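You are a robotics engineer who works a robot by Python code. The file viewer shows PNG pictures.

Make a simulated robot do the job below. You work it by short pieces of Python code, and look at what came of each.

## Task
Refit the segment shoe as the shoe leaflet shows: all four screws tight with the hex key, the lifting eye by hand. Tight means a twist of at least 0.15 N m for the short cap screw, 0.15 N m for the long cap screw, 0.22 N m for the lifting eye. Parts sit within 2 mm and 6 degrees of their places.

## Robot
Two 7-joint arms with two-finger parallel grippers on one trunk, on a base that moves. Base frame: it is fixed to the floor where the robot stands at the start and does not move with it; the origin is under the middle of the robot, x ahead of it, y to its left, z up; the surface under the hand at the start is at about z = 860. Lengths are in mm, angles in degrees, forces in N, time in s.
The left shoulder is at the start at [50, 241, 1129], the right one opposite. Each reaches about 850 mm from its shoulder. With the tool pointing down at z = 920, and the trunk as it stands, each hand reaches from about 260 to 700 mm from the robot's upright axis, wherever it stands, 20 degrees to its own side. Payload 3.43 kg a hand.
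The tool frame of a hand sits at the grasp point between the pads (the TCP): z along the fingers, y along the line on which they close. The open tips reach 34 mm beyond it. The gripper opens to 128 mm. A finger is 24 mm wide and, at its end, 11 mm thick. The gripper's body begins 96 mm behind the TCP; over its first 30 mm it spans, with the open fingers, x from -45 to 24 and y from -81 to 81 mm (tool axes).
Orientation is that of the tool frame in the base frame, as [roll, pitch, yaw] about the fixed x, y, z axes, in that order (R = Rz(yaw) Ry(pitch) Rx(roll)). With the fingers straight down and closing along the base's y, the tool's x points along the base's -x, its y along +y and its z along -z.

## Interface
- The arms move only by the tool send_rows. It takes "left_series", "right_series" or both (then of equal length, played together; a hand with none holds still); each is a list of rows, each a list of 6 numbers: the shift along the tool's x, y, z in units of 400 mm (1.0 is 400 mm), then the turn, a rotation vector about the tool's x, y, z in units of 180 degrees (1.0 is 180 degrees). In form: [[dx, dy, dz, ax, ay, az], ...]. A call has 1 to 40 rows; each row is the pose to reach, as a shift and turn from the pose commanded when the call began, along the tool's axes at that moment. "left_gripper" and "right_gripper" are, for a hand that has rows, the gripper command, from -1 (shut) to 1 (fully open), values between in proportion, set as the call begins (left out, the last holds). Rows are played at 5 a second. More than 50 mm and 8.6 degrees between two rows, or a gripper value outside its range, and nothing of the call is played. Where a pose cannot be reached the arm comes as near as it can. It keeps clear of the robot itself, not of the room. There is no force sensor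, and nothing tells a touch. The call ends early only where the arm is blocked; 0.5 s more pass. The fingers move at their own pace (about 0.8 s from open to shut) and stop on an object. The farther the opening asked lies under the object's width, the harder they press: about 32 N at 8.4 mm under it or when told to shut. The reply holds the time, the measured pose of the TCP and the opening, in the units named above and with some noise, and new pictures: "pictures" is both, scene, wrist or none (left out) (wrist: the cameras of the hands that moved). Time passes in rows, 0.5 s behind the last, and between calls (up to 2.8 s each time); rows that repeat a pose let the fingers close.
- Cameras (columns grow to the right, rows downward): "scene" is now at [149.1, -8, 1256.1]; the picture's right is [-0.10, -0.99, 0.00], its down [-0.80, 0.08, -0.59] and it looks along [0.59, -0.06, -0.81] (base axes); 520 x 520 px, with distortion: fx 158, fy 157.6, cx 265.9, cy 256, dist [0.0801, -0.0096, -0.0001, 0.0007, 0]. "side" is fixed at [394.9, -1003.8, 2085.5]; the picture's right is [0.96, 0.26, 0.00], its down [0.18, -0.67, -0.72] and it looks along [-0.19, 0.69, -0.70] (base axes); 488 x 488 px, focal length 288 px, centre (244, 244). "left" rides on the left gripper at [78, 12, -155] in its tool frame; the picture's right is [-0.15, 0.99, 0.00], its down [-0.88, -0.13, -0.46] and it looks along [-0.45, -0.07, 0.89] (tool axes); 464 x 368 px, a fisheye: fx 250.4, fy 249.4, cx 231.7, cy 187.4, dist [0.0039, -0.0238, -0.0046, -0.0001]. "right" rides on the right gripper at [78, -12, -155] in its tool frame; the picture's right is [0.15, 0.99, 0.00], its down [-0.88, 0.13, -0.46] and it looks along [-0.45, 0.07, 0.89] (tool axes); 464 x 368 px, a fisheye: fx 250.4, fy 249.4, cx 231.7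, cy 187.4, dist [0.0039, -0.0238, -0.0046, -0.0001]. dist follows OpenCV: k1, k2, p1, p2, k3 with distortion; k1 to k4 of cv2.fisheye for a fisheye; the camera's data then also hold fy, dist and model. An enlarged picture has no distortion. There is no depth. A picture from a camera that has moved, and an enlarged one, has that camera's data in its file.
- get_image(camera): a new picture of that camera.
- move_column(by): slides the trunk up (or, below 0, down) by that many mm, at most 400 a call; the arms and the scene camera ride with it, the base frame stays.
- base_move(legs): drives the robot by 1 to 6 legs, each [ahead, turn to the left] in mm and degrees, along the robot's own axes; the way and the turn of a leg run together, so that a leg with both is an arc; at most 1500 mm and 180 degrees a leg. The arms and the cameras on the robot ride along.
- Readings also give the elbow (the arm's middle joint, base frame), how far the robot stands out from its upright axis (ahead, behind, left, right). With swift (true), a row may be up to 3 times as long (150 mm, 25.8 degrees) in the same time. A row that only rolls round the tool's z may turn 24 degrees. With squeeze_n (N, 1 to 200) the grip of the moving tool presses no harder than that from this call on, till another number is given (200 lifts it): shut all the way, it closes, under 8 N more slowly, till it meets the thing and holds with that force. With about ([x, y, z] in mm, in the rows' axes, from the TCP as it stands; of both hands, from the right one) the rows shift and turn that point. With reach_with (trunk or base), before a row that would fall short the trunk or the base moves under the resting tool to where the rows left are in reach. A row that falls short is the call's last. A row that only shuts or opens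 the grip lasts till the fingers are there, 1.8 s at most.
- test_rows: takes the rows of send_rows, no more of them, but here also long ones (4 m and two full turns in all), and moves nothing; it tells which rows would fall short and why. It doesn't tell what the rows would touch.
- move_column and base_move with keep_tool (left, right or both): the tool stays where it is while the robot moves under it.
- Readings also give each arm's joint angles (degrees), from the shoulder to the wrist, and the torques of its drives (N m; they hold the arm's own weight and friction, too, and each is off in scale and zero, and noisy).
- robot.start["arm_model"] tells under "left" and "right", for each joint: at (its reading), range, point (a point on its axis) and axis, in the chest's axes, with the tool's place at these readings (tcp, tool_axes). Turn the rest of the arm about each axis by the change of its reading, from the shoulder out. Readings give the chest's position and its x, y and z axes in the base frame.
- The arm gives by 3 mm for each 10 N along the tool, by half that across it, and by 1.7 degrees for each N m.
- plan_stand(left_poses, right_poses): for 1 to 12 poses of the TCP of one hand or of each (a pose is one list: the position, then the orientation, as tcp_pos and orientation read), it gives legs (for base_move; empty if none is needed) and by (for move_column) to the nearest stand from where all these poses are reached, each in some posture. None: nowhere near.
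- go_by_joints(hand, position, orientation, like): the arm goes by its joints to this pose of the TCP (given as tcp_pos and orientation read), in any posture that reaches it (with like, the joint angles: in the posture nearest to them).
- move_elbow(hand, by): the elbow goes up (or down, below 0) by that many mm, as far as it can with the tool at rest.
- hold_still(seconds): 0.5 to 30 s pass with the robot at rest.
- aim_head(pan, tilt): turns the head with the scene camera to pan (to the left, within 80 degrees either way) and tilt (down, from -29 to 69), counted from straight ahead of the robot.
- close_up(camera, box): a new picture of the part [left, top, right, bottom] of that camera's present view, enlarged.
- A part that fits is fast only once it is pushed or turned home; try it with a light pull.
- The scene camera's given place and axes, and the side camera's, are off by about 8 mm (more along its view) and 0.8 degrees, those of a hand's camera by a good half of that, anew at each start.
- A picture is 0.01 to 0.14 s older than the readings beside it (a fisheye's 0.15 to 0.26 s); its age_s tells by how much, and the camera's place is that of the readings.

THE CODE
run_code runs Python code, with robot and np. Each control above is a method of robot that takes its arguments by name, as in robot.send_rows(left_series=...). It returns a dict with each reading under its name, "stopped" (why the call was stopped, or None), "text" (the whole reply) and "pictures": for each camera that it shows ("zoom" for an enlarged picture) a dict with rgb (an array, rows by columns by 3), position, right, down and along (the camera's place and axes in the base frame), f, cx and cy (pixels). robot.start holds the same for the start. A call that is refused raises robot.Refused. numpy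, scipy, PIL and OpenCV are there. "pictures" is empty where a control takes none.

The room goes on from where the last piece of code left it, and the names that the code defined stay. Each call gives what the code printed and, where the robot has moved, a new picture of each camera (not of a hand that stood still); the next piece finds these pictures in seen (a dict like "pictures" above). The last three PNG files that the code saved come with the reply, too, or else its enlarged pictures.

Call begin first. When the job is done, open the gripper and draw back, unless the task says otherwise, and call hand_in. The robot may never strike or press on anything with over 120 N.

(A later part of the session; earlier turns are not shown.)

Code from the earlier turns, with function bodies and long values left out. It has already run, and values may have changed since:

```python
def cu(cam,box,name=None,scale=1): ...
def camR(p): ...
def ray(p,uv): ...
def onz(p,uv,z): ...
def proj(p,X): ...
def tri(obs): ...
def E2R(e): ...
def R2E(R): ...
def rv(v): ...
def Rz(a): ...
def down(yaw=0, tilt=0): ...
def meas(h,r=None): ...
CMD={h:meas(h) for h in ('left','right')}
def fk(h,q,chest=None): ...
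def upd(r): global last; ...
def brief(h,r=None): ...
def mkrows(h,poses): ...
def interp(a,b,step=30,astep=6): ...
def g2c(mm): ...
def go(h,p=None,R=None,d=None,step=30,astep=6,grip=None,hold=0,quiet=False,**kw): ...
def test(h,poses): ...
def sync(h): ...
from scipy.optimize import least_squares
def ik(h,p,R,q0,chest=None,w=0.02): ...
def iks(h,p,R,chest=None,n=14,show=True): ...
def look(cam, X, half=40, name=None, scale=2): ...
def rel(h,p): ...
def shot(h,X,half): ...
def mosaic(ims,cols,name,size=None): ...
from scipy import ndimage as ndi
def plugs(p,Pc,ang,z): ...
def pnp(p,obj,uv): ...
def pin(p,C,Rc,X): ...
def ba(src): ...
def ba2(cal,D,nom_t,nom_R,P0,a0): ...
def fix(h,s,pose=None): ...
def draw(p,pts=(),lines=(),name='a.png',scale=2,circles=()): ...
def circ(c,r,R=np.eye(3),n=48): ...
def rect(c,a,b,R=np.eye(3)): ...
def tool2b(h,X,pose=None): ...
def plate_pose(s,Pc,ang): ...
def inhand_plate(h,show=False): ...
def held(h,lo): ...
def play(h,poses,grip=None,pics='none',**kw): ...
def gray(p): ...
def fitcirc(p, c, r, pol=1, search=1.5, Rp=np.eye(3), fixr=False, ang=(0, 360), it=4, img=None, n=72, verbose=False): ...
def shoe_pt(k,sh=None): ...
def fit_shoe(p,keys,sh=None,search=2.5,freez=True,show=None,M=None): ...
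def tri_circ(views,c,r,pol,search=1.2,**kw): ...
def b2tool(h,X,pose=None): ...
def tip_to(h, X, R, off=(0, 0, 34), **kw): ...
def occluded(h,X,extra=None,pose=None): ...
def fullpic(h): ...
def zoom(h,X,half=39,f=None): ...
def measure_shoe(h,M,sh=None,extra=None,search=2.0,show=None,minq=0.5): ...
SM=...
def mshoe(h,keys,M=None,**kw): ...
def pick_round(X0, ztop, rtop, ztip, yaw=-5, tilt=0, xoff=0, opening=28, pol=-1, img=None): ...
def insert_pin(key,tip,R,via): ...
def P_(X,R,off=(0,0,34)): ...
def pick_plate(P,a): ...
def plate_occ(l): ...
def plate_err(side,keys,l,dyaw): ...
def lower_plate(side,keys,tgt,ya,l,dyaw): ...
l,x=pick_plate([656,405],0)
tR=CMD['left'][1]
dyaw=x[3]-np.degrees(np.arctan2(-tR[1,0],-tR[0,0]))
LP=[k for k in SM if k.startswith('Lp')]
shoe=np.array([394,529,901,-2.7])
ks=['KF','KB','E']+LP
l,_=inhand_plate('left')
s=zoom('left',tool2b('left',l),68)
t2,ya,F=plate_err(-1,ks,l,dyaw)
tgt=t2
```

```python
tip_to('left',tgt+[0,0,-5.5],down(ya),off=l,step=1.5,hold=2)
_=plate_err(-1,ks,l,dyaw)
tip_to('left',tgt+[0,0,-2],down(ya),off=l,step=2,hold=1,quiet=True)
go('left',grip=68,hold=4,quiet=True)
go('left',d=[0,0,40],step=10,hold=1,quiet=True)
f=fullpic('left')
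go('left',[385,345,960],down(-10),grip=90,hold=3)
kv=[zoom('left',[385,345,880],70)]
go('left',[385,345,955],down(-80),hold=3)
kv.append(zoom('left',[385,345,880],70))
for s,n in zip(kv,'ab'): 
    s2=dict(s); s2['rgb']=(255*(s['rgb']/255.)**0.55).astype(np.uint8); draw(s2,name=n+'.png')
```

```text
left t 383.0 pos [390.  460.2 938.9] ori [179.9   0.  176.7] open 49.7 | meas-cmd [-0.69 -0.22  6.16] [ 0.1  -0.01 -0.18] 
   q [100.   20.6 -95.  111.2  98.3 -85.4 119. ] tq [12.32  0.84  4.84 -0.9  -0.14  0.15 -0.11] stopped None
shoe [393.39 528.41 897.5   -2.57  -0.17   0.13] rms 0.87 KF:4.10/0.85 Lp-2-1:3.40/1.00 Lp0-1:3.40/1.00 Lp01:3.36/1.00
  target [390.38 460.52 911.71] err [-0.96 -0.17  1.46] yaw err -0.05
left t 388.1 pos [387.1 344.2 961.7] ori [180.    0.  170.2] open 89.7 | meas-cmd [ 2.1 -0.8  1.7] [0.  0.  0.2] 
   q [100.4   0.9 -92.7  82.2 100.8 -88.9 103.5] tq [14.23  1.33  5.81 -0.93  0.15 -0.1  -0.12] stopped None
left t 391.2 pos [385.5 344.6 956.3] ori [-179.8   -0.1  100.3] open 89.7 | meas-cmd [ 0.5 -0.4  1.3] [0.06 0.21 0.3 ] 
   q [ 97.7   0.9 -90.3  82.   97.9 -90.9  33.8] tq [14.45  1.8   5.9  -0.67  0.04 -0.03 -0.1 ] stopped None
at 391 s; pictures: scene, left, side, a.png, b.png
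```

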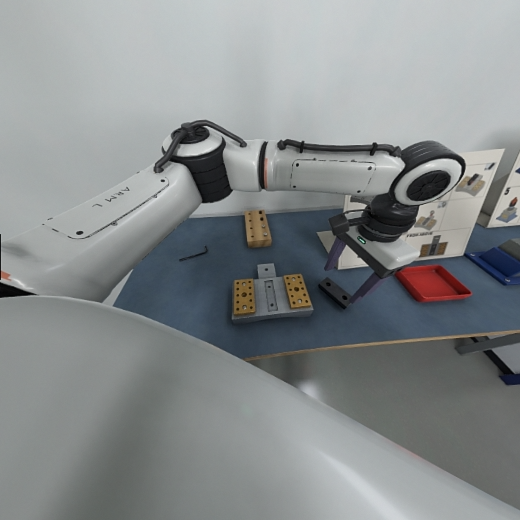

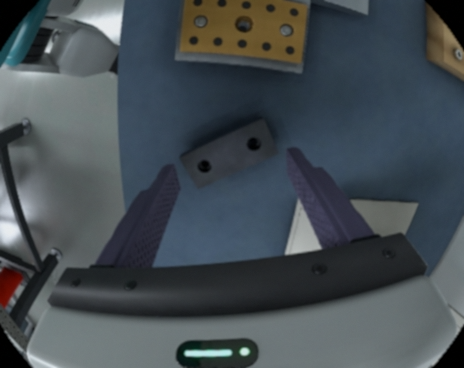

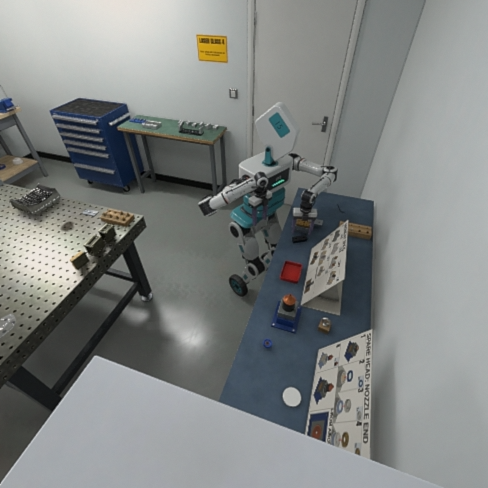

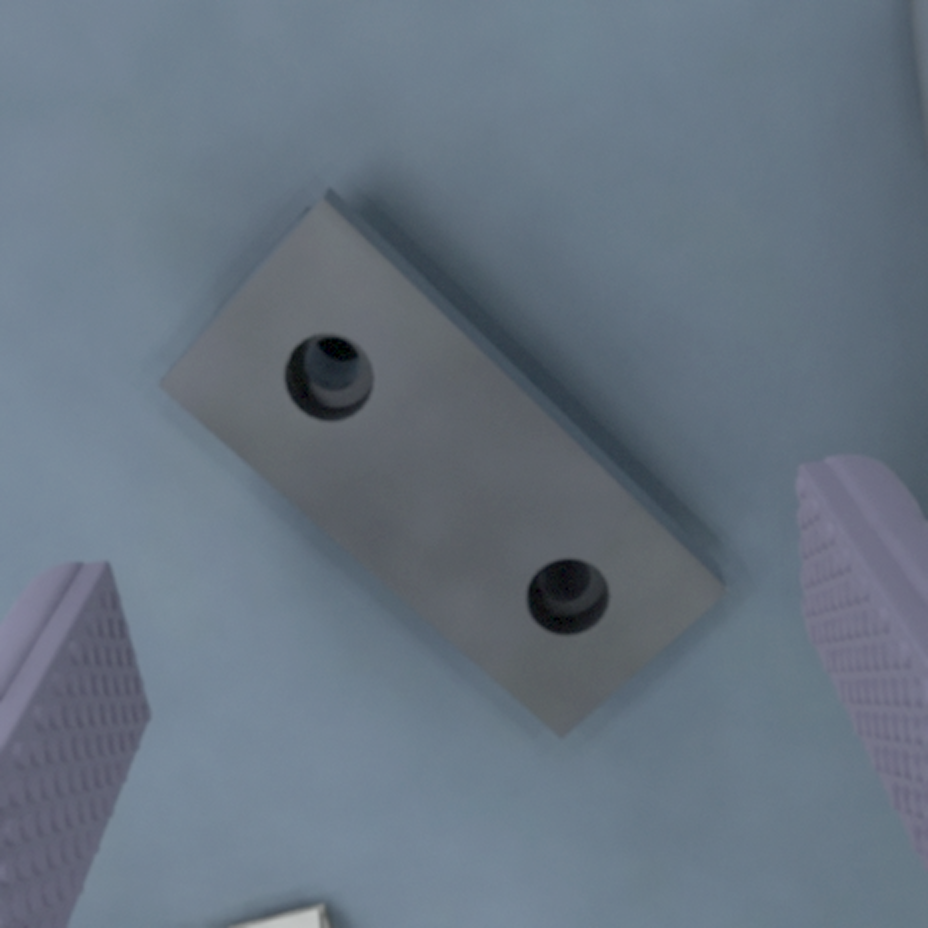

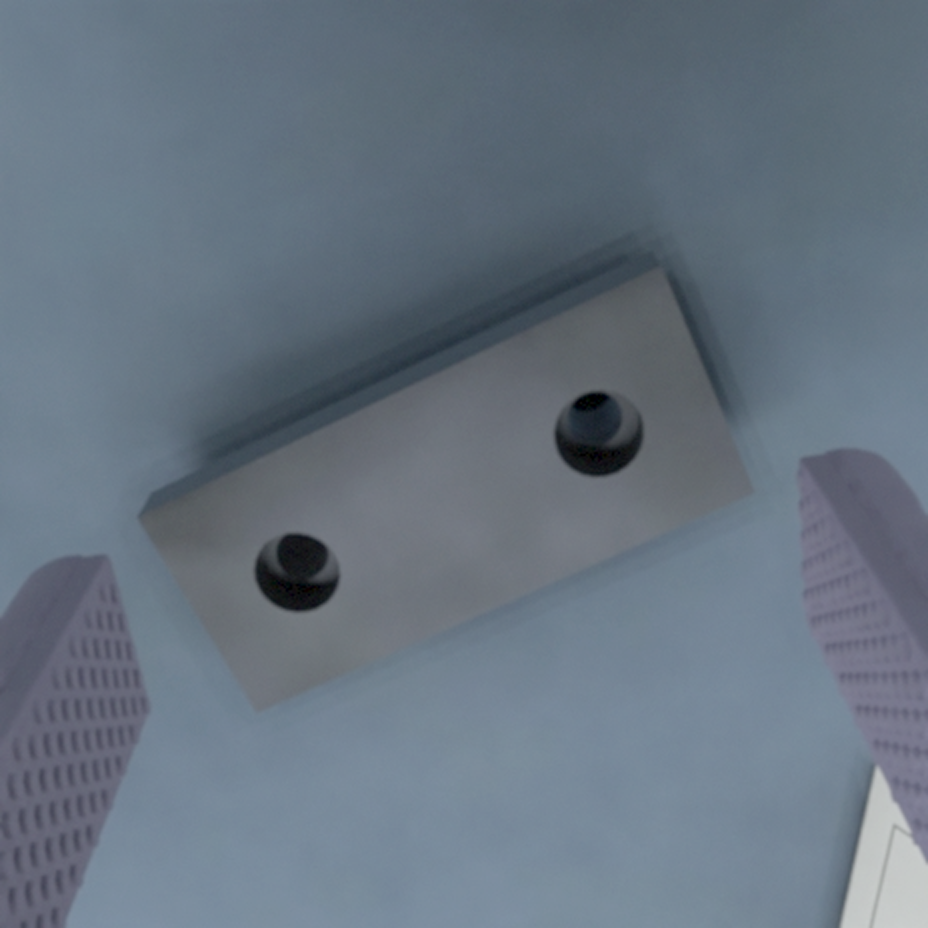

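```python
obs={'h1':[(330,377),(297,571)],'h2':[(568,596),(599,433)],'c1':[(323,198),(138,516)],'c2':[(161,383),(258,712)],'c3':[(562,738),(755,492)],'c4':[(727,588),(663,267)]}
KP={}
for k,v in obs.items():
    X,e=tri([(s,(np.array(u)+0.5)/2-0.5) for s,u in zip(kv,v)]); KP[k]=X; print(k,X,np.abs(e).max().round(2))
d=KP['h2']-KP['h1']; ka=np.degrees(np.arctan2(d[1],d[0])); kc=(KP['h1']+KP['h2'])/2; print(kc,ka,np.linalg.norm(d))
for k in KP: print(k,(KP[k]-kc)@Rz(ka))
p=cu('scene',[305,262,370,327]); p['rgb']=(255*(p['rgb']/255.)**0.5).astype(np.uint8); _=draw(p)
```

```text
h1 [360.07 332.27 886.34] 1.49
h2 [405.4  357.   886.05] 1.11
c1 [335.39 339.88 885.59] 1.68
c2 [353.52 307.36 886.72] 0.66
c3 [429.97 349.14 886.68] 1.04
c4 [412.38 381.8  884.67] 0.48
[382.74 344.63 886.2 ] 28.610107933500366 51.637949228448335
h1 [-25.82  -0.     0.14]
h2 [25.82  0.   -0.14]
c1 [-43.84  18.5   -0.6 ]
c2 [-43.5  -18.73   0.53]
c3 [ 43.63 -18.66   0.48]
c4 [43.82 18.43 -1.52]
at 391 s; pictures: a.png
```

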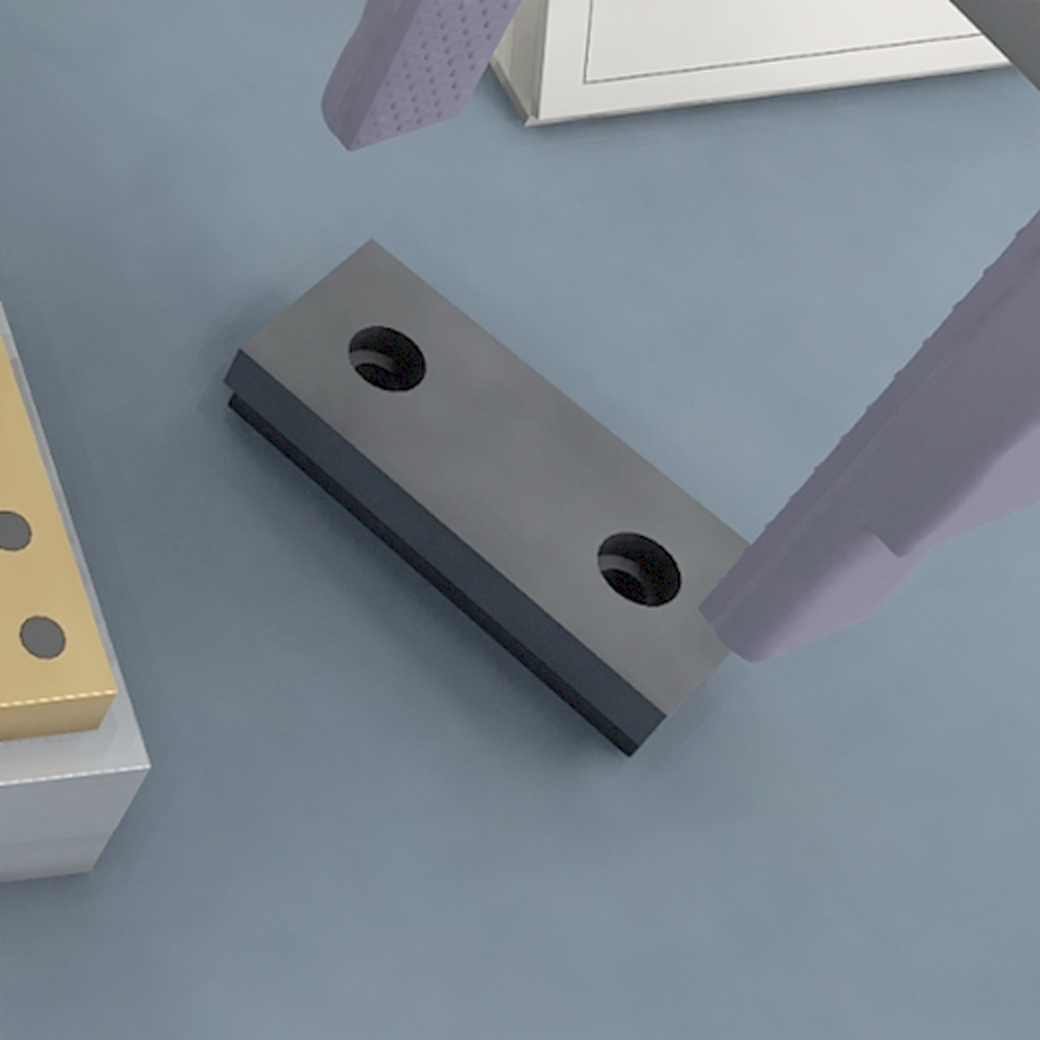

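```python
def f_circle(c,r,pol,n=48):
    a=np.linspace(0,2*np.pi,n,endpoint=False);N=np.c_[np.cos(a),np.sin(a),0*a]
    return (np.array(c,float)+r*N,N,np.full(n,pol))
def f_line(a,b,N,pol,n=20):
    t=np.linspace(0.04,0.96,n)[:,None]
    return (np.array(a,float)*(1-t)+np.array(b,float)*t,np.tile(np.array(N,float),(n,1)),np.full(n,pol))
def f_rect(c,a,b,pol,n=24,sides=(0,1,2,3)):
    c=np.array(c,float);L=[f_line(c+[a,-b,0],c+[a,b,0],[1,0,0],pol,n),f_line(c+[-a,-b,0],c+[-a,b,0],[-1,0,0],pol,n),f_line(c+[-a,b,0],c+[a,b,0],[0,1,0],pol,n),f_line(c+[-a,-b,0],c+[a,-b,0],[0,-1,0],pol,n)]
    return [L[i] for i in sides]
def poseR(x): return rv([x[4],x[5],0])@Rz(x[3])
def fit_model(pics,feats,x0,search=1.5,h=None,extra=None,prior=(0,0,0.05,0.05,3,3),show=None,img=None,verbose=True):
    P=np.vstack([f[0] for f in feats]);N=np.vstack([f[1] for f in feats]);pol=np.concatenate([f[2] for f in feats]);fid=np.concatenate([np.full(len(f[0]),i) for i,f in enumerate(feats)])
    x0=np.r_[x0,np.zeros(6-len(x0))];x=x0.copy();G=[ndi.gaussian_filter((img or gray)(p),0.8) for p in pics]
    for it,sr in enumerate((search,search,search/2,0.5)):
        R=poseR(x);X=P@R.T+x[:3];Nw=N@R.T;t=np.arange(-sr,sr+1e-6,0.04);M=[]
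        vis=~occluded(h,X,extra) if h else np.ones(len(X),bool)
        for p,g in zip(pics,G):
            uv=proj(p,(X[:,None,:]+Nw[:,None,:]*t[None,:,None]).reshape(-1,3)).reshape(len(X),len(t),2)
            ins=(uv.min((1,2))>2)&(uv.max((1,2))<g.shape[0]-3)&vis
            v=ndi.map_coordinates(g,[uv[...,1].ravel(),uv[...,0].ravel()],order=1,mode='nearest').reshape(len(X),-1)
            dv=ndi.gaussian_filter1d(v,2.5,axis=1,order=1,mode='nearest')/0.04; dv=np.where(pol[:,None]==0,np.abs(dv),dv*pol[:,None])
            j=dv.argmax(1);w=dv.max(1);ok=ins&(j>0)&(j<len(t)-1)&(w>4)
            idx=np.where(ok)[0]; M.append((p,idx,uv[idx,j[idx]]))
        def res(x):
            R=poseR(x);out=[]
            for p,idx,uv in M:
                if len(idx)==0: continue
                v=ray(p,uv);o=(p['position']-x[:3])@R;v=v@R
                Q=o+v*((P[idx,2]-o[2])/v[:,2])[:,None]
                out.append(((Q-P[idx])*N[idx]).sum(1))
            return np.concatenate(out)
        o=least_squares(lambda x:np.r_[res(x),(x-x0)*np.array(prior)*0.1],x,loss='soft_l1' if it<2 else 'cauchy',f_scale=0.15);x=o.x
    r=res(x);ids=np.concatenate([fid[m[1]] for m in M])
    if verbose: print('fit',x,'n',len(r),'med',np.median(np.abs(r)).round(3),'| per feat',' '.join('%.2f(%d)'%(np.median(r[ids==i]),(ids==i).sum()) if (ids==i).any() else '-' for i in range(len(feats))))
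    if show:
        R=poseR(x);p=dict(pics[0]);p['rgb']=(255*(p['rgb']/255.)**0.6).astype(np.uint8);draw(p,lines=[f[0]@R.T+x[:3] for f in feats],name=show)
    return x
KF_=[f_circle([-26,0,0],7.1,1),f_circle([26,0,0],7.1,1)]+f_rect([0,0,0],44,19,0)
go('left',[382.5,344.5,935],down(28.6),grip=60,hold=3)
s=zoom('left',[382.5,344.5,884.5],65)
xk=fit_model([s],KF_,[382.7,344.6,884.5,28.6],search=2.5,show='a.png')
```

```text
left t 395.7 pos [382.1 343.1 935.5] ori [ 179.8    0.  -151.2] open 59.9 | meas-cmd [-0.4 -1.4  0.5] [0.18 0.1  0.2 ] 
   q [ 99.8   0.3 -96.2  82.6 100.7 -85.3 142.6] tq [14.33  1.56  5.92 -0.77  0.08 -0.05 -0.17] stopped None
fit [382.67 345.07 884.76  28.69   0.23  -0.4 ] n 179 med 0.246 | per feat -0.27(48) -0.29(48) 0.04(22) 0.01(21) 0.03(22) 0.04(18)
at 396 s; pictures: scene, left, side, a.png
```

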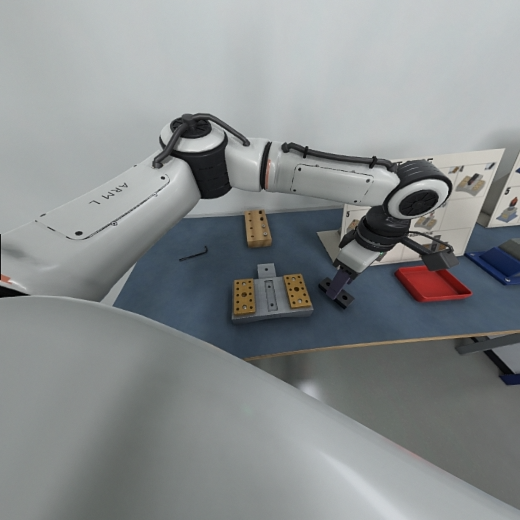

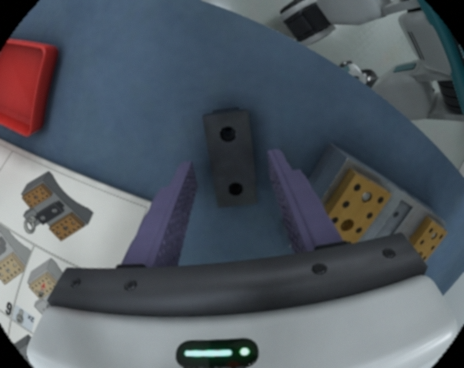

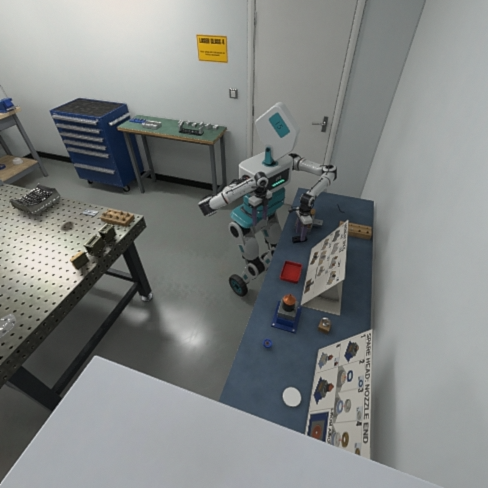

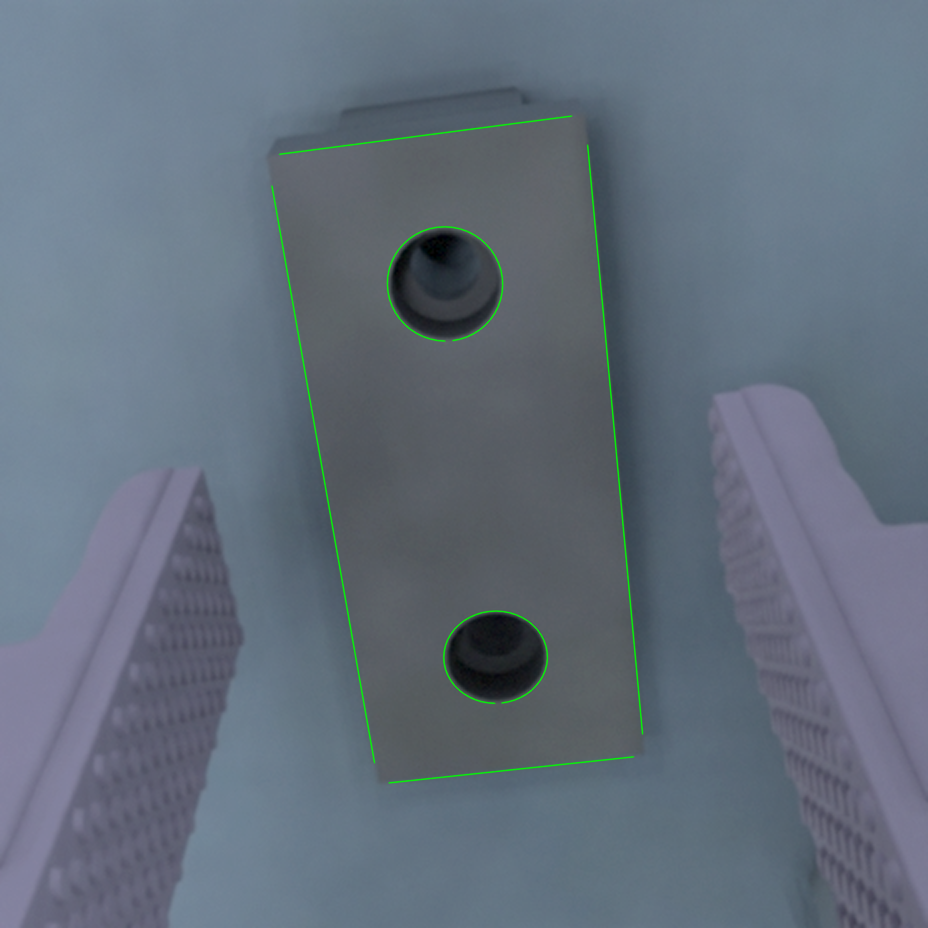

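```python
KF_=[f_circle([-26,0,0],6.85,1),f_circle([26,0,0],6.85,1)]+f_rect([0,0,0],44,19,0)
def yaw_of(h):
    tR=CMD[h][1]; return np.degrees(np.arctan2(-tR[1,0],-tR[0,0]))
tip_to('left',xk[:3],down(xk[3]-0.6),off=(0,0.3,20),step=6,hold=2)
go('left',grip=0,hold=5);held('left',33)
go('left',d=[0,0,10],step=4,hold=2);held('left',33)
def inhand_key(show=None):
    s=zoom('left',tool2b('left',[0,0,20]),62)
    x=fit_model([s],KF_,np.r_[tool2b('left',[0,0.3,20]),yaw_of('left')+0.6],search=2,h='left',show=show)
    l=b2tool('left',x[:3]); print(' in tool',l,'dyaw %.2f'%(x[3]-yaw_of('left'))); return l,x[3]-yaw_of('left')
lk,dyk=inhand_key('a.png')
```

```text
left t 397.4 pos [382.3 344.5 907.3] ori [ 179.7   -0.1 -151.8] open 59.9 | meas-cmd [-0.51 -0.3   2.54] [0.22 0.23 0.11] 
   q [ 96.9   0.2 -98.1  83.1  98.1 -83.  142.5] tq [14.32  1.73  5.76 -0.48 -0.02  0.04 -0.03] stopped None
left t 399.2 pos [382.5 344.4 907.2] ori [ 179.6   -0.1 -151.8] open 37.5 | meas-cmd [-0.31 -0.4   2.44] [0.31 0.28 0.11] 
   q [ 96.9   0.2 -98.1  83.   98.1 -83.  142.4] tq [14.62  1.4   5.91 -0.65  0.13 -0.11 -0.1 ] stopped None
left t 400.3 pos [383.  344.3 916.2] ori [ 179.7   -0.2 -151.8] open 37.5 | meas-cmd [ 0.19 -0.5   1.44] [0.17 0.32 0.11] 
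   q [ 97.7   0.4 -97.3  83.1  98.7 -83.9 142.4] tq [16.7   1.42  7.41 -1.2   0.19 -0.12 -0.15] stopped None
fit [382.67 345.02 893.83  28.97  -0.19  -0.46] n 161 med 0.06 | per feat -0.06(48) -0.10(48) 0.01(24) 0.02(18) 0.02(8) 0.03(15)
 in tool [ 0.02  0.26 20.93] dyaw 0.88
at 400 s; pictures: scene, left, side, a.png
```

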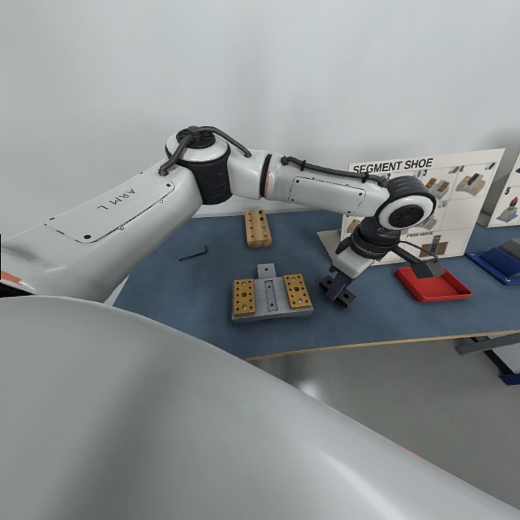

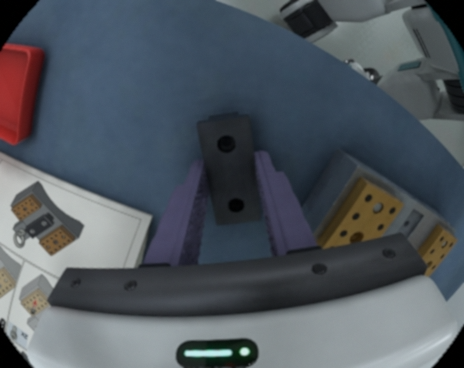

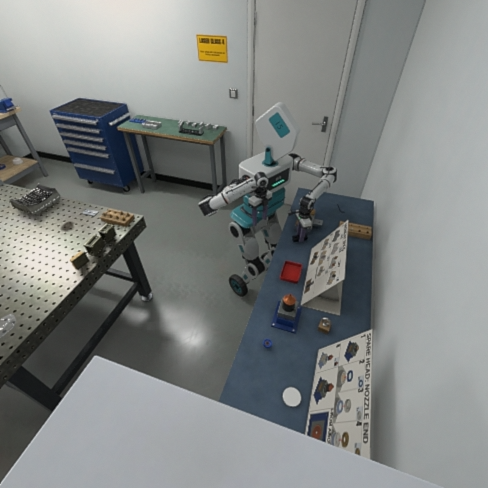

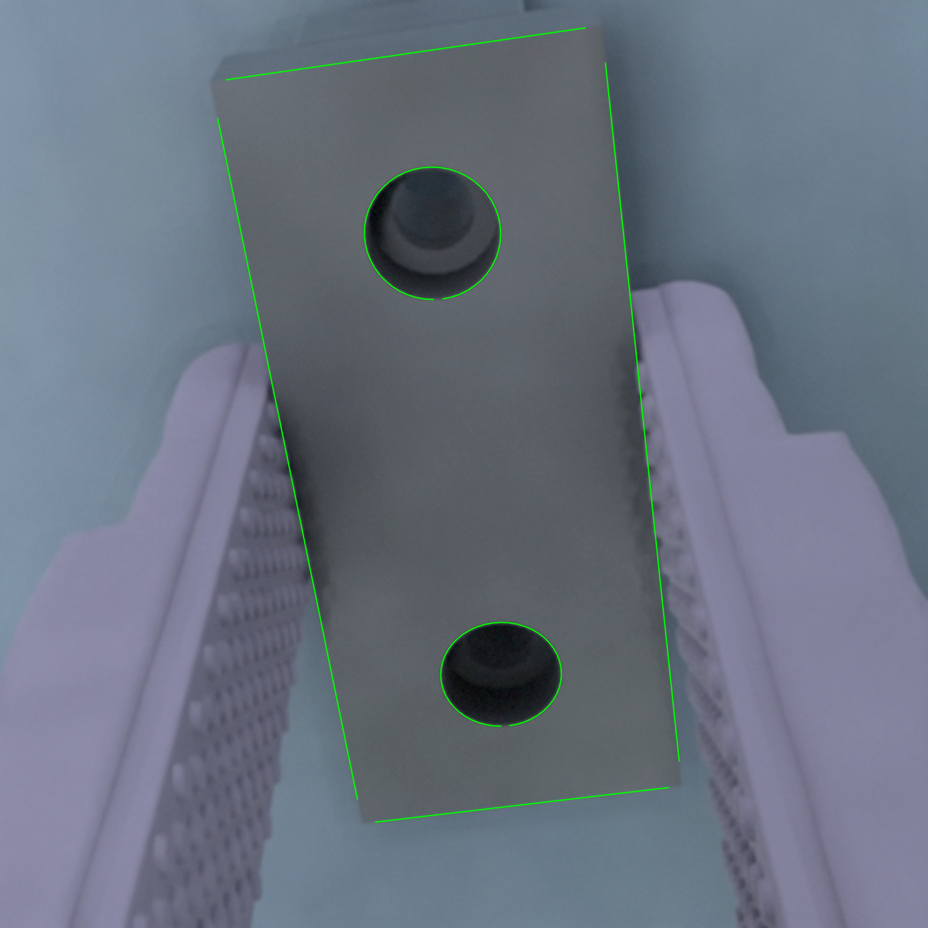

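```python
go('left',d=[0,0,60],step=12);held('left',33)
shoe=np.array([394.5,529,901,-2.6])
tip_to('left',shoe_pt([85,0,21+30]),down(shoe[3]-dyk),off=lk,step=15,hold=3);held('left',33)
def key_occ(P): return (np.abs(P[...,0]-lk[0])<45)&(np.abs(P[...,1])<20)&(P[...,2]>lk[2]-1)&(P[...,2]<lk[2]+27)
f=fullpic('left'); pics=[zoom('left',shoe_pt([0,y,5]),62,f) for y in (0,-68,68)]
SLOT=[f_circle([-26,0,-5],4.2,1),f_circle([26,0,-5],4.2,1)]+f_rect([0,0,0],44.5,12.5,0)+f_rect([0,0,0],52,100,0,n=40,sides=(1,0))
xs_=fit_model(pics[:1],SLOT,shoe,search=1.5,h='left',extra=key_occ,show='a.png')
PLUG=[f_circle([18*i,16*j,0],3.48,1,24) for i in range(-2,3) for j in (-1,1)]
for p,y in zip(pics[1:],(-68,68)):
    x=fit_model([p],PLUG,np.r_[shoe_pt([0,y,13.5],xs_),xs_[3:]],search=2,h='left',extra=key_occ,verbose=True)
    print('plate in shoe',(x[:3]-xs_[:3])@poseR(xs_),x[3]-xs_[3])
```

```text
left t 401.7 pos [383.4 345.5 976.4] ori [ 179.8   -0.2 -151.7] open 37.5 | meas-cmd [0.59 0.7  1.64] [0.08 0.27 0.21] 
   q [102.7   0.5 -92.9  81.7 103.2 -89.2 141.5] tq [16.52  1.7   7.2  -1.09  0.06 -0.05 -0.02] stopped None
left t 405.4 pos [480.2 524.8 973.8] ori [-179.9   -0.1  176.9] open 37.5 | meas-cmd [ 0.78 -0.08  0.87] [-0.09  0.11  0.38] 
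   q [102.   38.2 -92.1 111.8 100.8 -91.4 102.7] tq [14.55  0.55  7.33 -1.07  0.11 -0.06 -0.12] stopped None
fit [394.44 527.72 901.35  -2.71  -0.96  -2.82] n 204 med 0.066 | per feat 0.14(48) -0.03(48) - 0.06(24) 0.02(24) 0.06(24) -0.06(27) 0.01(9)
fit [391.88 459.52 915.25  -2.44  -0.52  -0.24] n 240 med 0.056 | per feat -0.02(24) -0.02(24) -0.02(24) -0.02(24) -0.06(24) -0.06(24) -0.06(24) -0.06(24) -0.04(24) -0.02(24)
plate in shoe [  1.33 -68.44  12.87] 0.2609115143015277
fit [398.71 596.12 914.12  -2.72  -0.49  -0.12] n 240 med 0.022 | per feat 0.02(24) 0.02(24) 0.02(24) -0.02(24) -0.02(24) -0.02(24) -0.02(24) -0.02(24) -0.06(24) -0.04(24)
plate in shoe [ 1.69 68.34 13.69] -0.014202659090348124
at 405 s; pictures: scene, left, side, a.png
```

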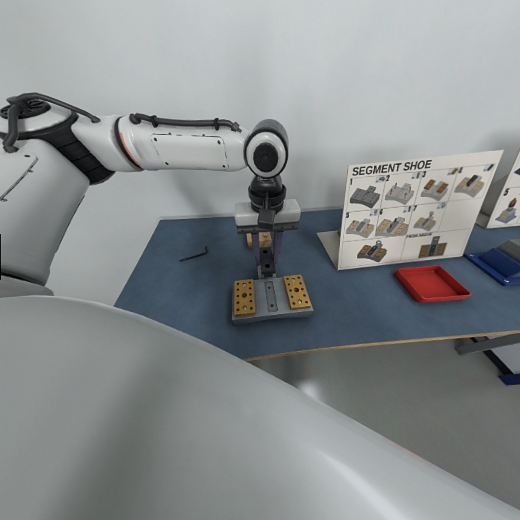

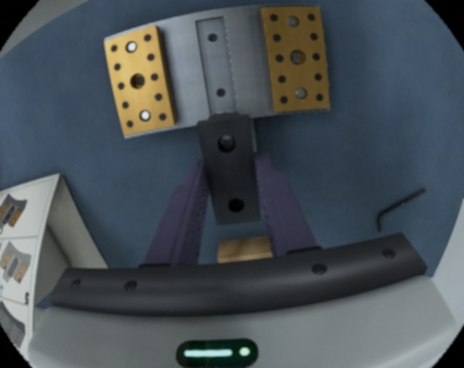

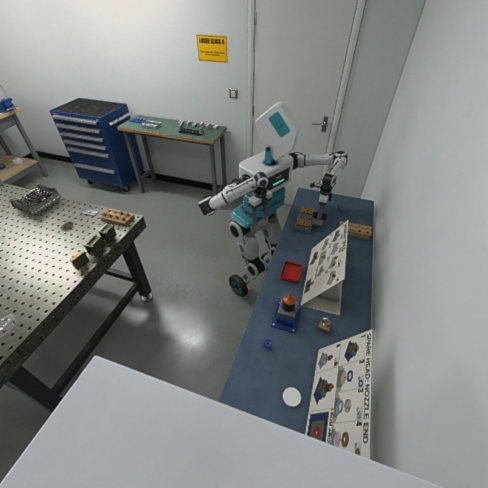

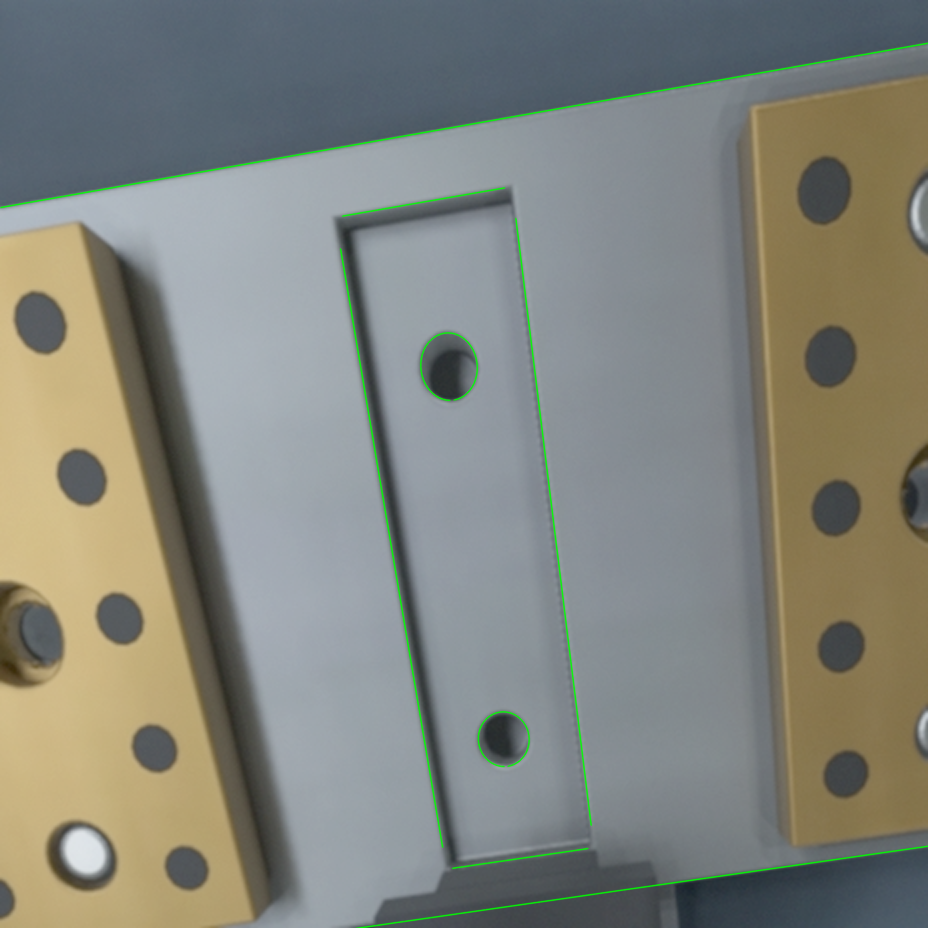

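```python
SLOT=[f_circle([-26,0,-5],4.2,1),f_circle([26,0,-5],4.2,1)]+f_rect([0,0,0],44.5,12.5,0)+f_rect([0,0,0],52,100,0,n=40)
xs_=fit_model(pics,SLOT,np.r_[shoe,-0.5,-0.18],search=1.2,h='left',extra=key_occ,show='a.png',prior=(0,0,0.05,0.05,100,100))
PO={}
for p,y in zip(pics[1:],(-68,68)):
    x=fit_model([p],PLUG,np.r_[shoe_pt([0,y,13.5],xs_),xs_[3:]],search=2,h='left',extra=key_occ,prior=(0,0,0.05,0.05,100,100))
    PO[y]=((x[:3]-xs_[:3])@poseR(xs_),x[3]-xs_[3]); print('plate in shoe',PO[y])
```

```text
fit [394.82 527.63 900.68  -2.85  -0.51  -0.18] n 436 med 0.1 | per feat 0.14(61) 0.02(65) - 0.06(37) 0.06(47) 0.04(44) -0.02(38) -0.18(65) -0.02(39) 0.14(40)
fit [391.88 459.52 915.24  -2.46  -0.51  -0.18] n 240 med 0.057 | per feat -0.02(24) -0.02(24) -0.02(24) -0.02(24) -0.06(24) -0.06(24) -0.06(24) -0.06(24) -0.04(24) -0.02(24)
plate in shoe (array([  0.51, -68.3 ,  13.97]), np.float64(0.39269005601179563))
fit [398.7  596.12 914.12  -2.73  -0.51  -0.18] n 240 med 0.023 | per feat 0.03(24) 0.02(24) 0.02(24) 0.02(24) -0.02(24) -0.02(24) -0.02(24) -0.02(24) -0.05(24) -0.05(24)
plate in shoe (array([ 0.52, 68.48, 14.04]), np.float64(0.1228247693815705))
at 405 s; pictures: a.png
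```

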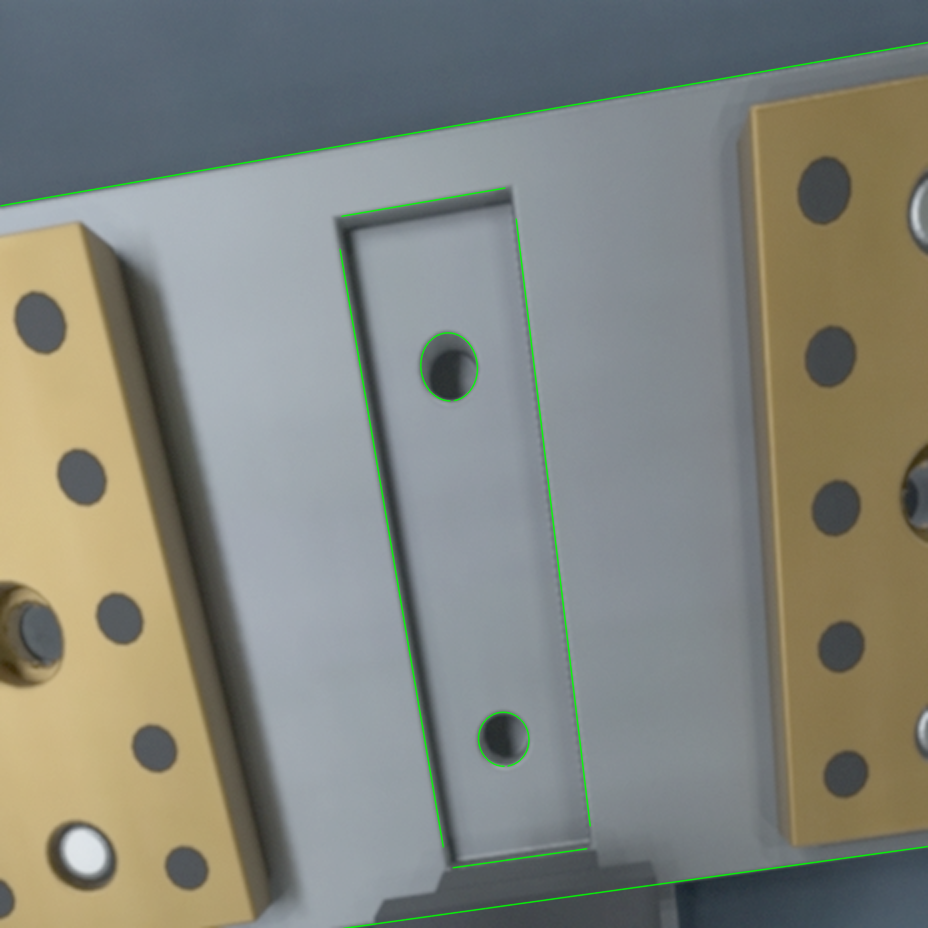

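```python
SHP=[]
for y in (-68,68):
    o,a=PO[y]
    for i in range(-2,3):
        for j in (-1,1): SHP.append(f_circle(np.array([o[0],o[1],14])+Rz(a)@[18*i,16*j,0],3.48,1,24))
def track(h,extra=None,sh=None,search=2.0,show=None,verbose=False):
    sh=shoe if sh is None else sh
    f=fullpic(h); pics=[]
    for y in (-68,68):
        u=proj(f,shoe_pt([0,y,14],sh))
        if 0<u[0]<464 and 0<u[1]<300: pics.append(zoom(h,shoe_pt([0,y,14],sh),64,f))
    x=fit_model(pics,SHP,np.r_[sh[:4],0,0],search=search,h=h,extra=extra,prior=(0,0,0.02,0.02,0.3,0.3),show=show,verbose=verbose)
    return x
def SP(x,l): return x[:3]+poseR(x)@np.array(l,float)
shoe=xs_[:4].copy()
kb=lk+np.array([0,0,26.])+np.array([0.15,0.1,0])*0
Rk=down(shoe[3]-dyk)
tip_to('left',shoe_pt([0,0,22]),Rk,off=kb,step=12,hold=1,quiet=True);held('left',33)
tip_to('left',shoe_pt([0,0,4]),Rk,off=kb,step=5,hold=3);held('left',33)
s=zoom('left',tool2b('left',[0,0,20]),62)
xk=fit_model([s],KF_,np.r_[tool2b('left',lk),yaw_of('left')+dyk,-0.4,-0.2],search=1.2,h='left',show='b.png')
kb=b2tool('left',SP(xk,[0,0,-26])); dyk=xk[3]-yaw_of('left'); print('bottom in tool',kb,dyk)
def key_err():
    x=track('left',key_occ); e=SP(x,[0,0,0])-tool2b('left',kb); ey=x[3]-yaw_of('left')-dyk
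    print('  shoe',x,'err',e,'yaw %.2f'%ey); return e,ey,x
e,ey,x=key_err()
for k in range(4):
    if np.abs(e[:2]).max()<0.15 and abs(ey)<0.15 and abs(e[2]+1.5)<0.7: break
    tip_to('left',tool2b('left',kb)+(e+[0,0,1.5])*0.8,down(yaw_of('left')+ey*0.8),off=kb,hold=2,quiet=True)
    e,ey,x=key_err()
s=zoom('left',SP(x,[-44,0,0]),39); s['rgb']=(255*(s['rgb']/255.)**0.6).astype(np.uint8)
_=draw(s,lines=[rect(SP(x,[0,0,0]),44.5,12.5,poseR(x))])
```

```text
left t 408.8 pos [394.8 526.6 952.9] ori [179.9  -0.1 176.2] open 37.5 | meas-cmd [-0.02 -0.77  1.3 ] [ 0.11  0.09 -0.07] 
   q [102.   32.6 -92.7 124.  100.6 -87.5 119.6] tq [13.91  1.13  6.78 -1.16  0.13 -0.1  -0.1 ] stopped None
fit [394.74 527.67 930.8   -2.88  -0.64  -0.12] n 167 med 0.056 | per feat -0.02(48) -0.06(48) -0.02(24) -0.02(24) 0.15(8) 0.02(15)
bottom in tool [ 0.03  0.01 46.8 ] 0.8564151744546269
  shoe [395.32 529.06 900.49  -2.61  -0.41  -0.21] err [ 0.52  1.68 -4.31] yaw 0.27
  shoe [395.31 529.36 899.86  -2.41  -0.37  -0.23] err [ 0.1   0.64 -2.69] yaw 0.25
  shoe [395.14 529.96 899.87  -2.7   -0.42  -0.2 ] err [-0.14  0.72 -1.73] yaw -0.25
  shoe [395.64 529.38 900.42  -2.9   -0.36  -0.17] err [ 0.47 -0.44 -0.99] yaw -0.24
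  shoe [395.85 529.06 900.54  -2.6   -0.34  -0.14] err [ 0.3  -0.4  -1.28] yaw 0.25
at 412 s; pictures: scene, left, side, b.png, a.png
```

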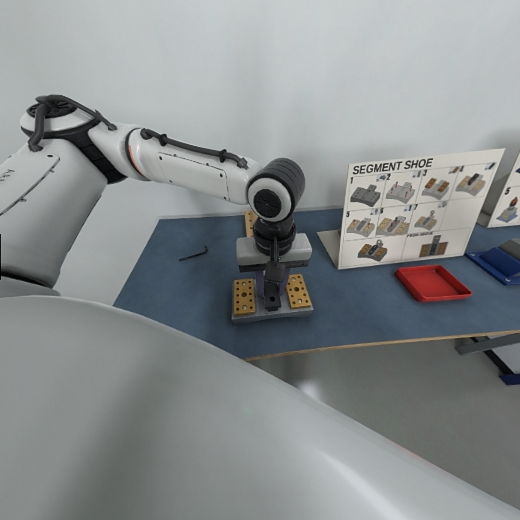

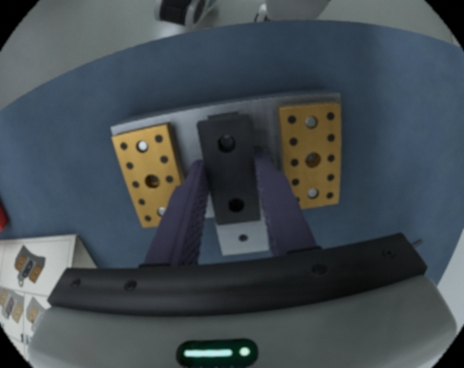

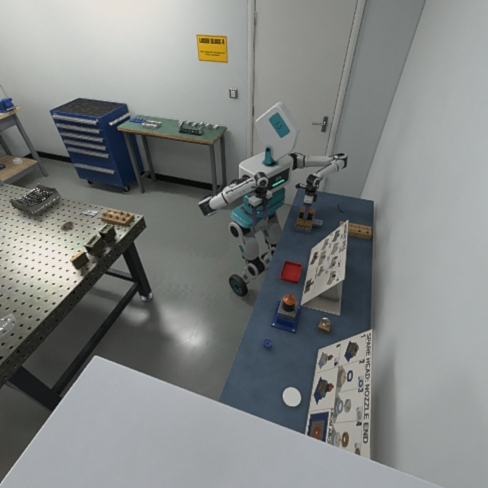

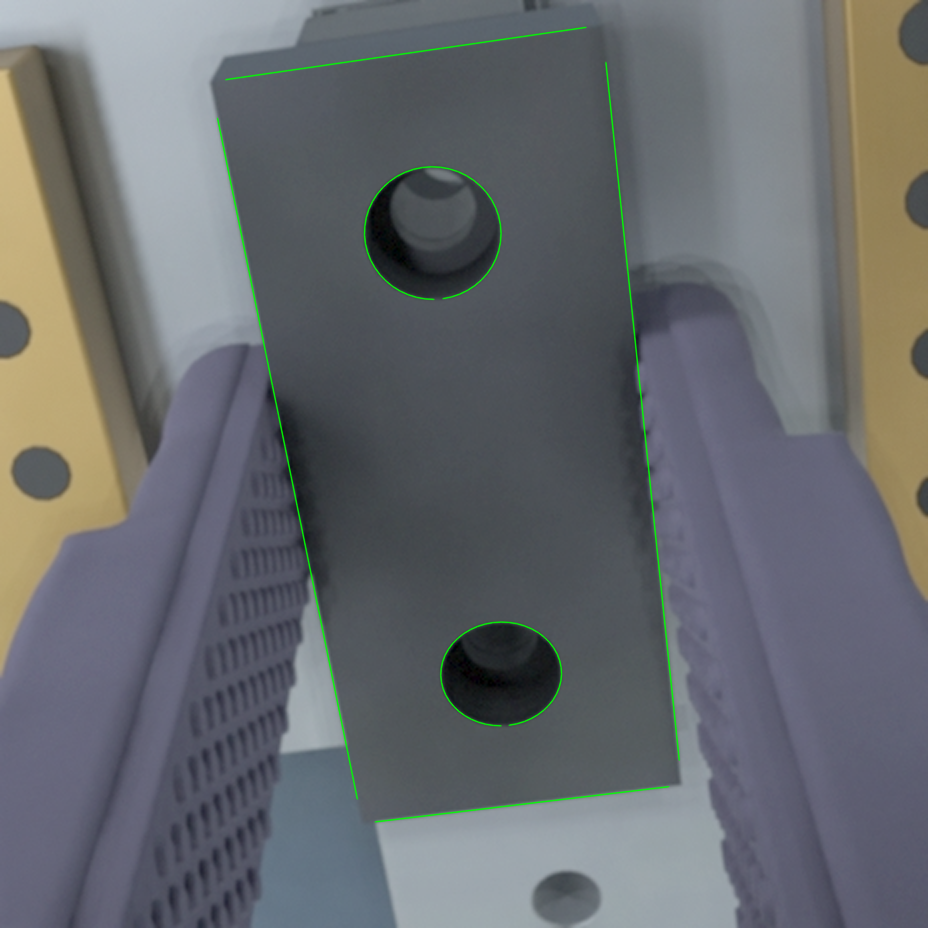

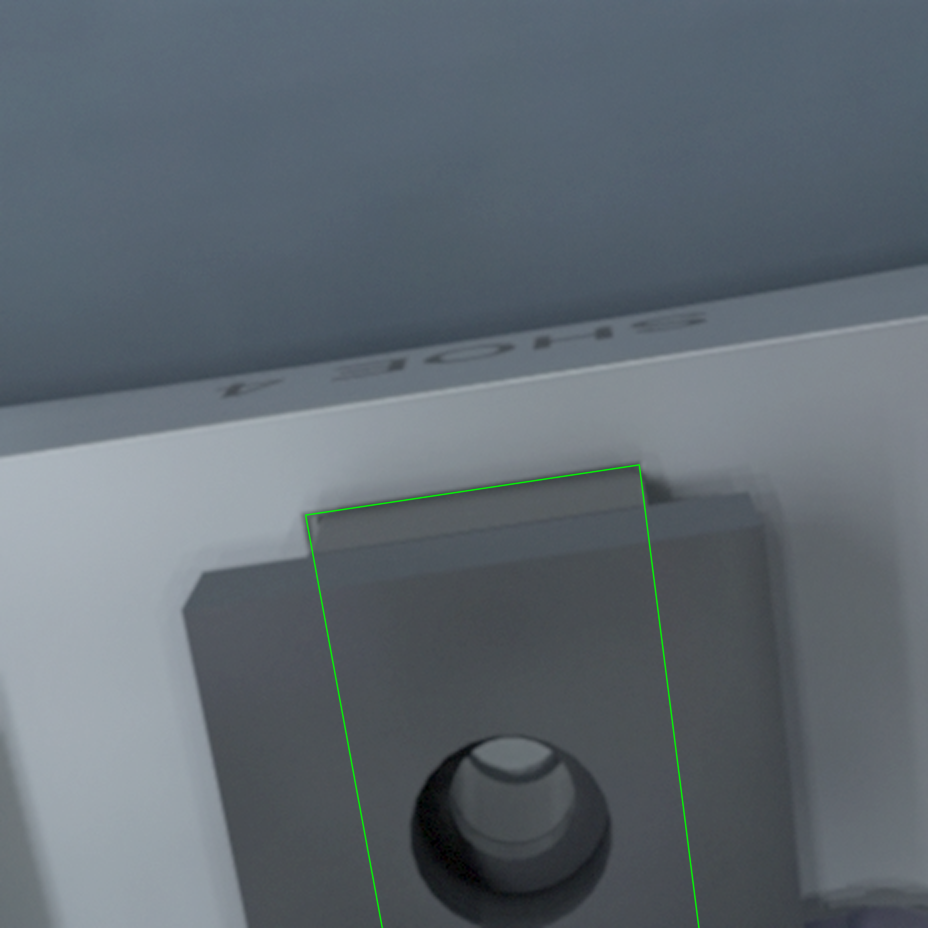

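```python
T=tool2b('left',kb)+[0.15,-0.3,0]; z0=x[2]
tip_to('left',[T[0],T[1],z0-2],CMD['left'][1],off=kb,step=1,hold=2)
e,ey,x=key_err()
s=zoom('left',SP(x,[-44,0,0]),39); s['rgb']=(255*(s['rgb']/255.)**0.6).astype(np.uint8)
_=draw(s,lines=[rect(SP(x,[0,0,0]),44.5,12.5,poseR(x))],scale=1.5)
```

```text
left t 412.9 pos [394.4 528.4 946.6] ori [180.   -0.1 176.3] open 37.5 | meas-cmd [-1.32 -0.76  1.26] [0.01 0.1  0.  ] 
   q [101.3  33.  -93.3 124.4  99.6 -87.1 119.6] tq [13.74  0.43  6.71 -0.93  0.18 -0.1  -0.1 ] stopped None
  shoe [395.32 529.09 900.69  -2.61  -0.28  -0.18] err [-0.38 -0.07  2.15] yaw 0.23
at 413 s; pictures: scene, left, side, a.png
```

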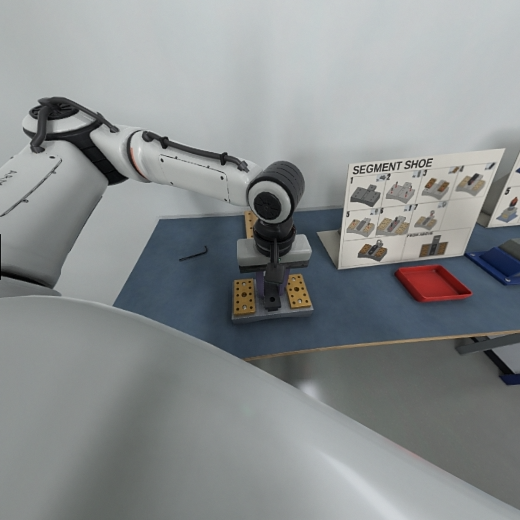

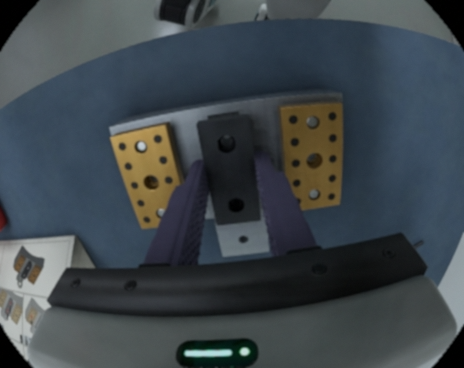

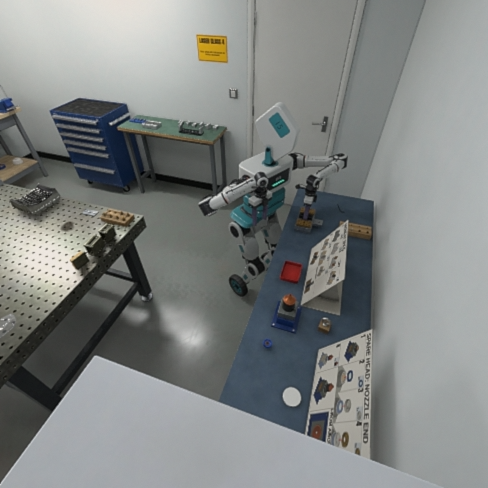

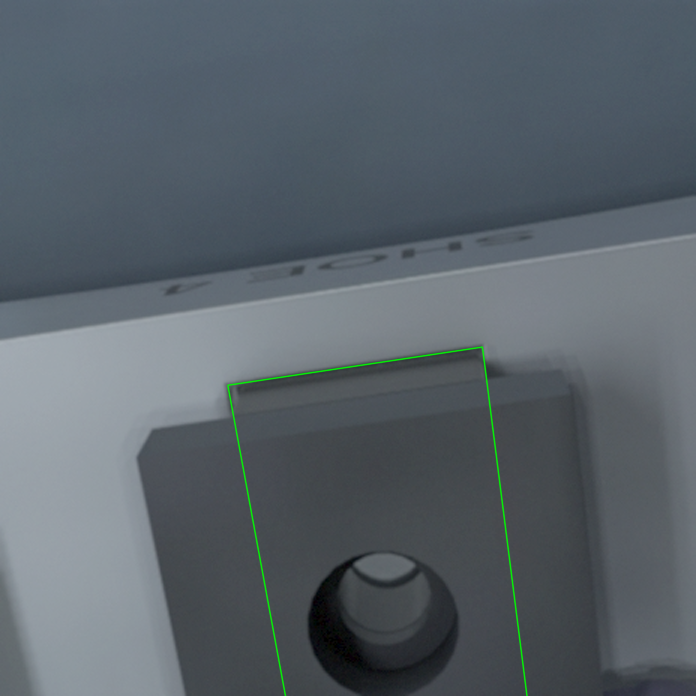

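```python
T=tool2b('left',kb)+[-0.2,0,0]
for dz in (-5,-9):
    tip_to('left',[T[0],T[1],z0+dz],CMD['left'][1],off=kb,step=1,hold=2)
    e,ey,x=key_err()
if e[2]>4.3:
    tip_to('left',[T[0],T[1],z0-5.5],CMD['left'][1],off=kb,step=2,hold=1,quiet=True)
    go('left',grip=47,hold=4,quiet=True)
    go('left',d=[0,0,35],step=8,hold=3,quiet=True)
    go('left',grip=90,hold=3,quiet=True)
    x=track('left',verbose=True); s=zoom('left',SP(x,[0,0,21]),62)
    xk=fit_model([s],KF_,np.r_[SP(x,[0,0,21]),x[3:]],search=1.2,h='left',show='a.png',prior=(0,0,0.05,0.05,30,30))
    print('key in shoe',(xk[:3]-x[:3])@poseR(x),xk[3]-x[3])
```

```text
left t 414.2 pos [395.4 528.1 945.2] ori [179.9   0.  176.3] open 37.5 | meas-cmd [-0.12 -1.06  2.86] [ 0.1  -0.01  0.  ] 
   q [101.2  32.9 -93.4 124.4  99.3 -87.  119.8] tq [11.94  0.24  5.38 -0.47  0.7   0.15 -0.17] stopped None
  shoe [395.28 529.3  898.77  -2.58  -0.39  -0.07] err [-0.21  0.13  3.23] yaw 0.27
left t 415.5 pos [395.2 528.1 945.2] ori [179.8   0.  176.3] open 37.5 | meas-cmd [-0.32 -1.06  6.86] [ 0.2  -0.01  0.  ] 
   q [101.1  32.8 -93.4 124.3  99.4 -87.1 119.7] tq [ 9.56 -0.07  3.16 -0.39  0.08  0.41 -0.07] stopped None
  shoe [395.65 529.25 894.77  -2.56  -0.51  -0.15] err [0.15 0.09 3.23] yaw 0.29
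at 416 s; pictures: scene, side, 893_zoom.png, 896_zoom.png, 897_zoom.png
```

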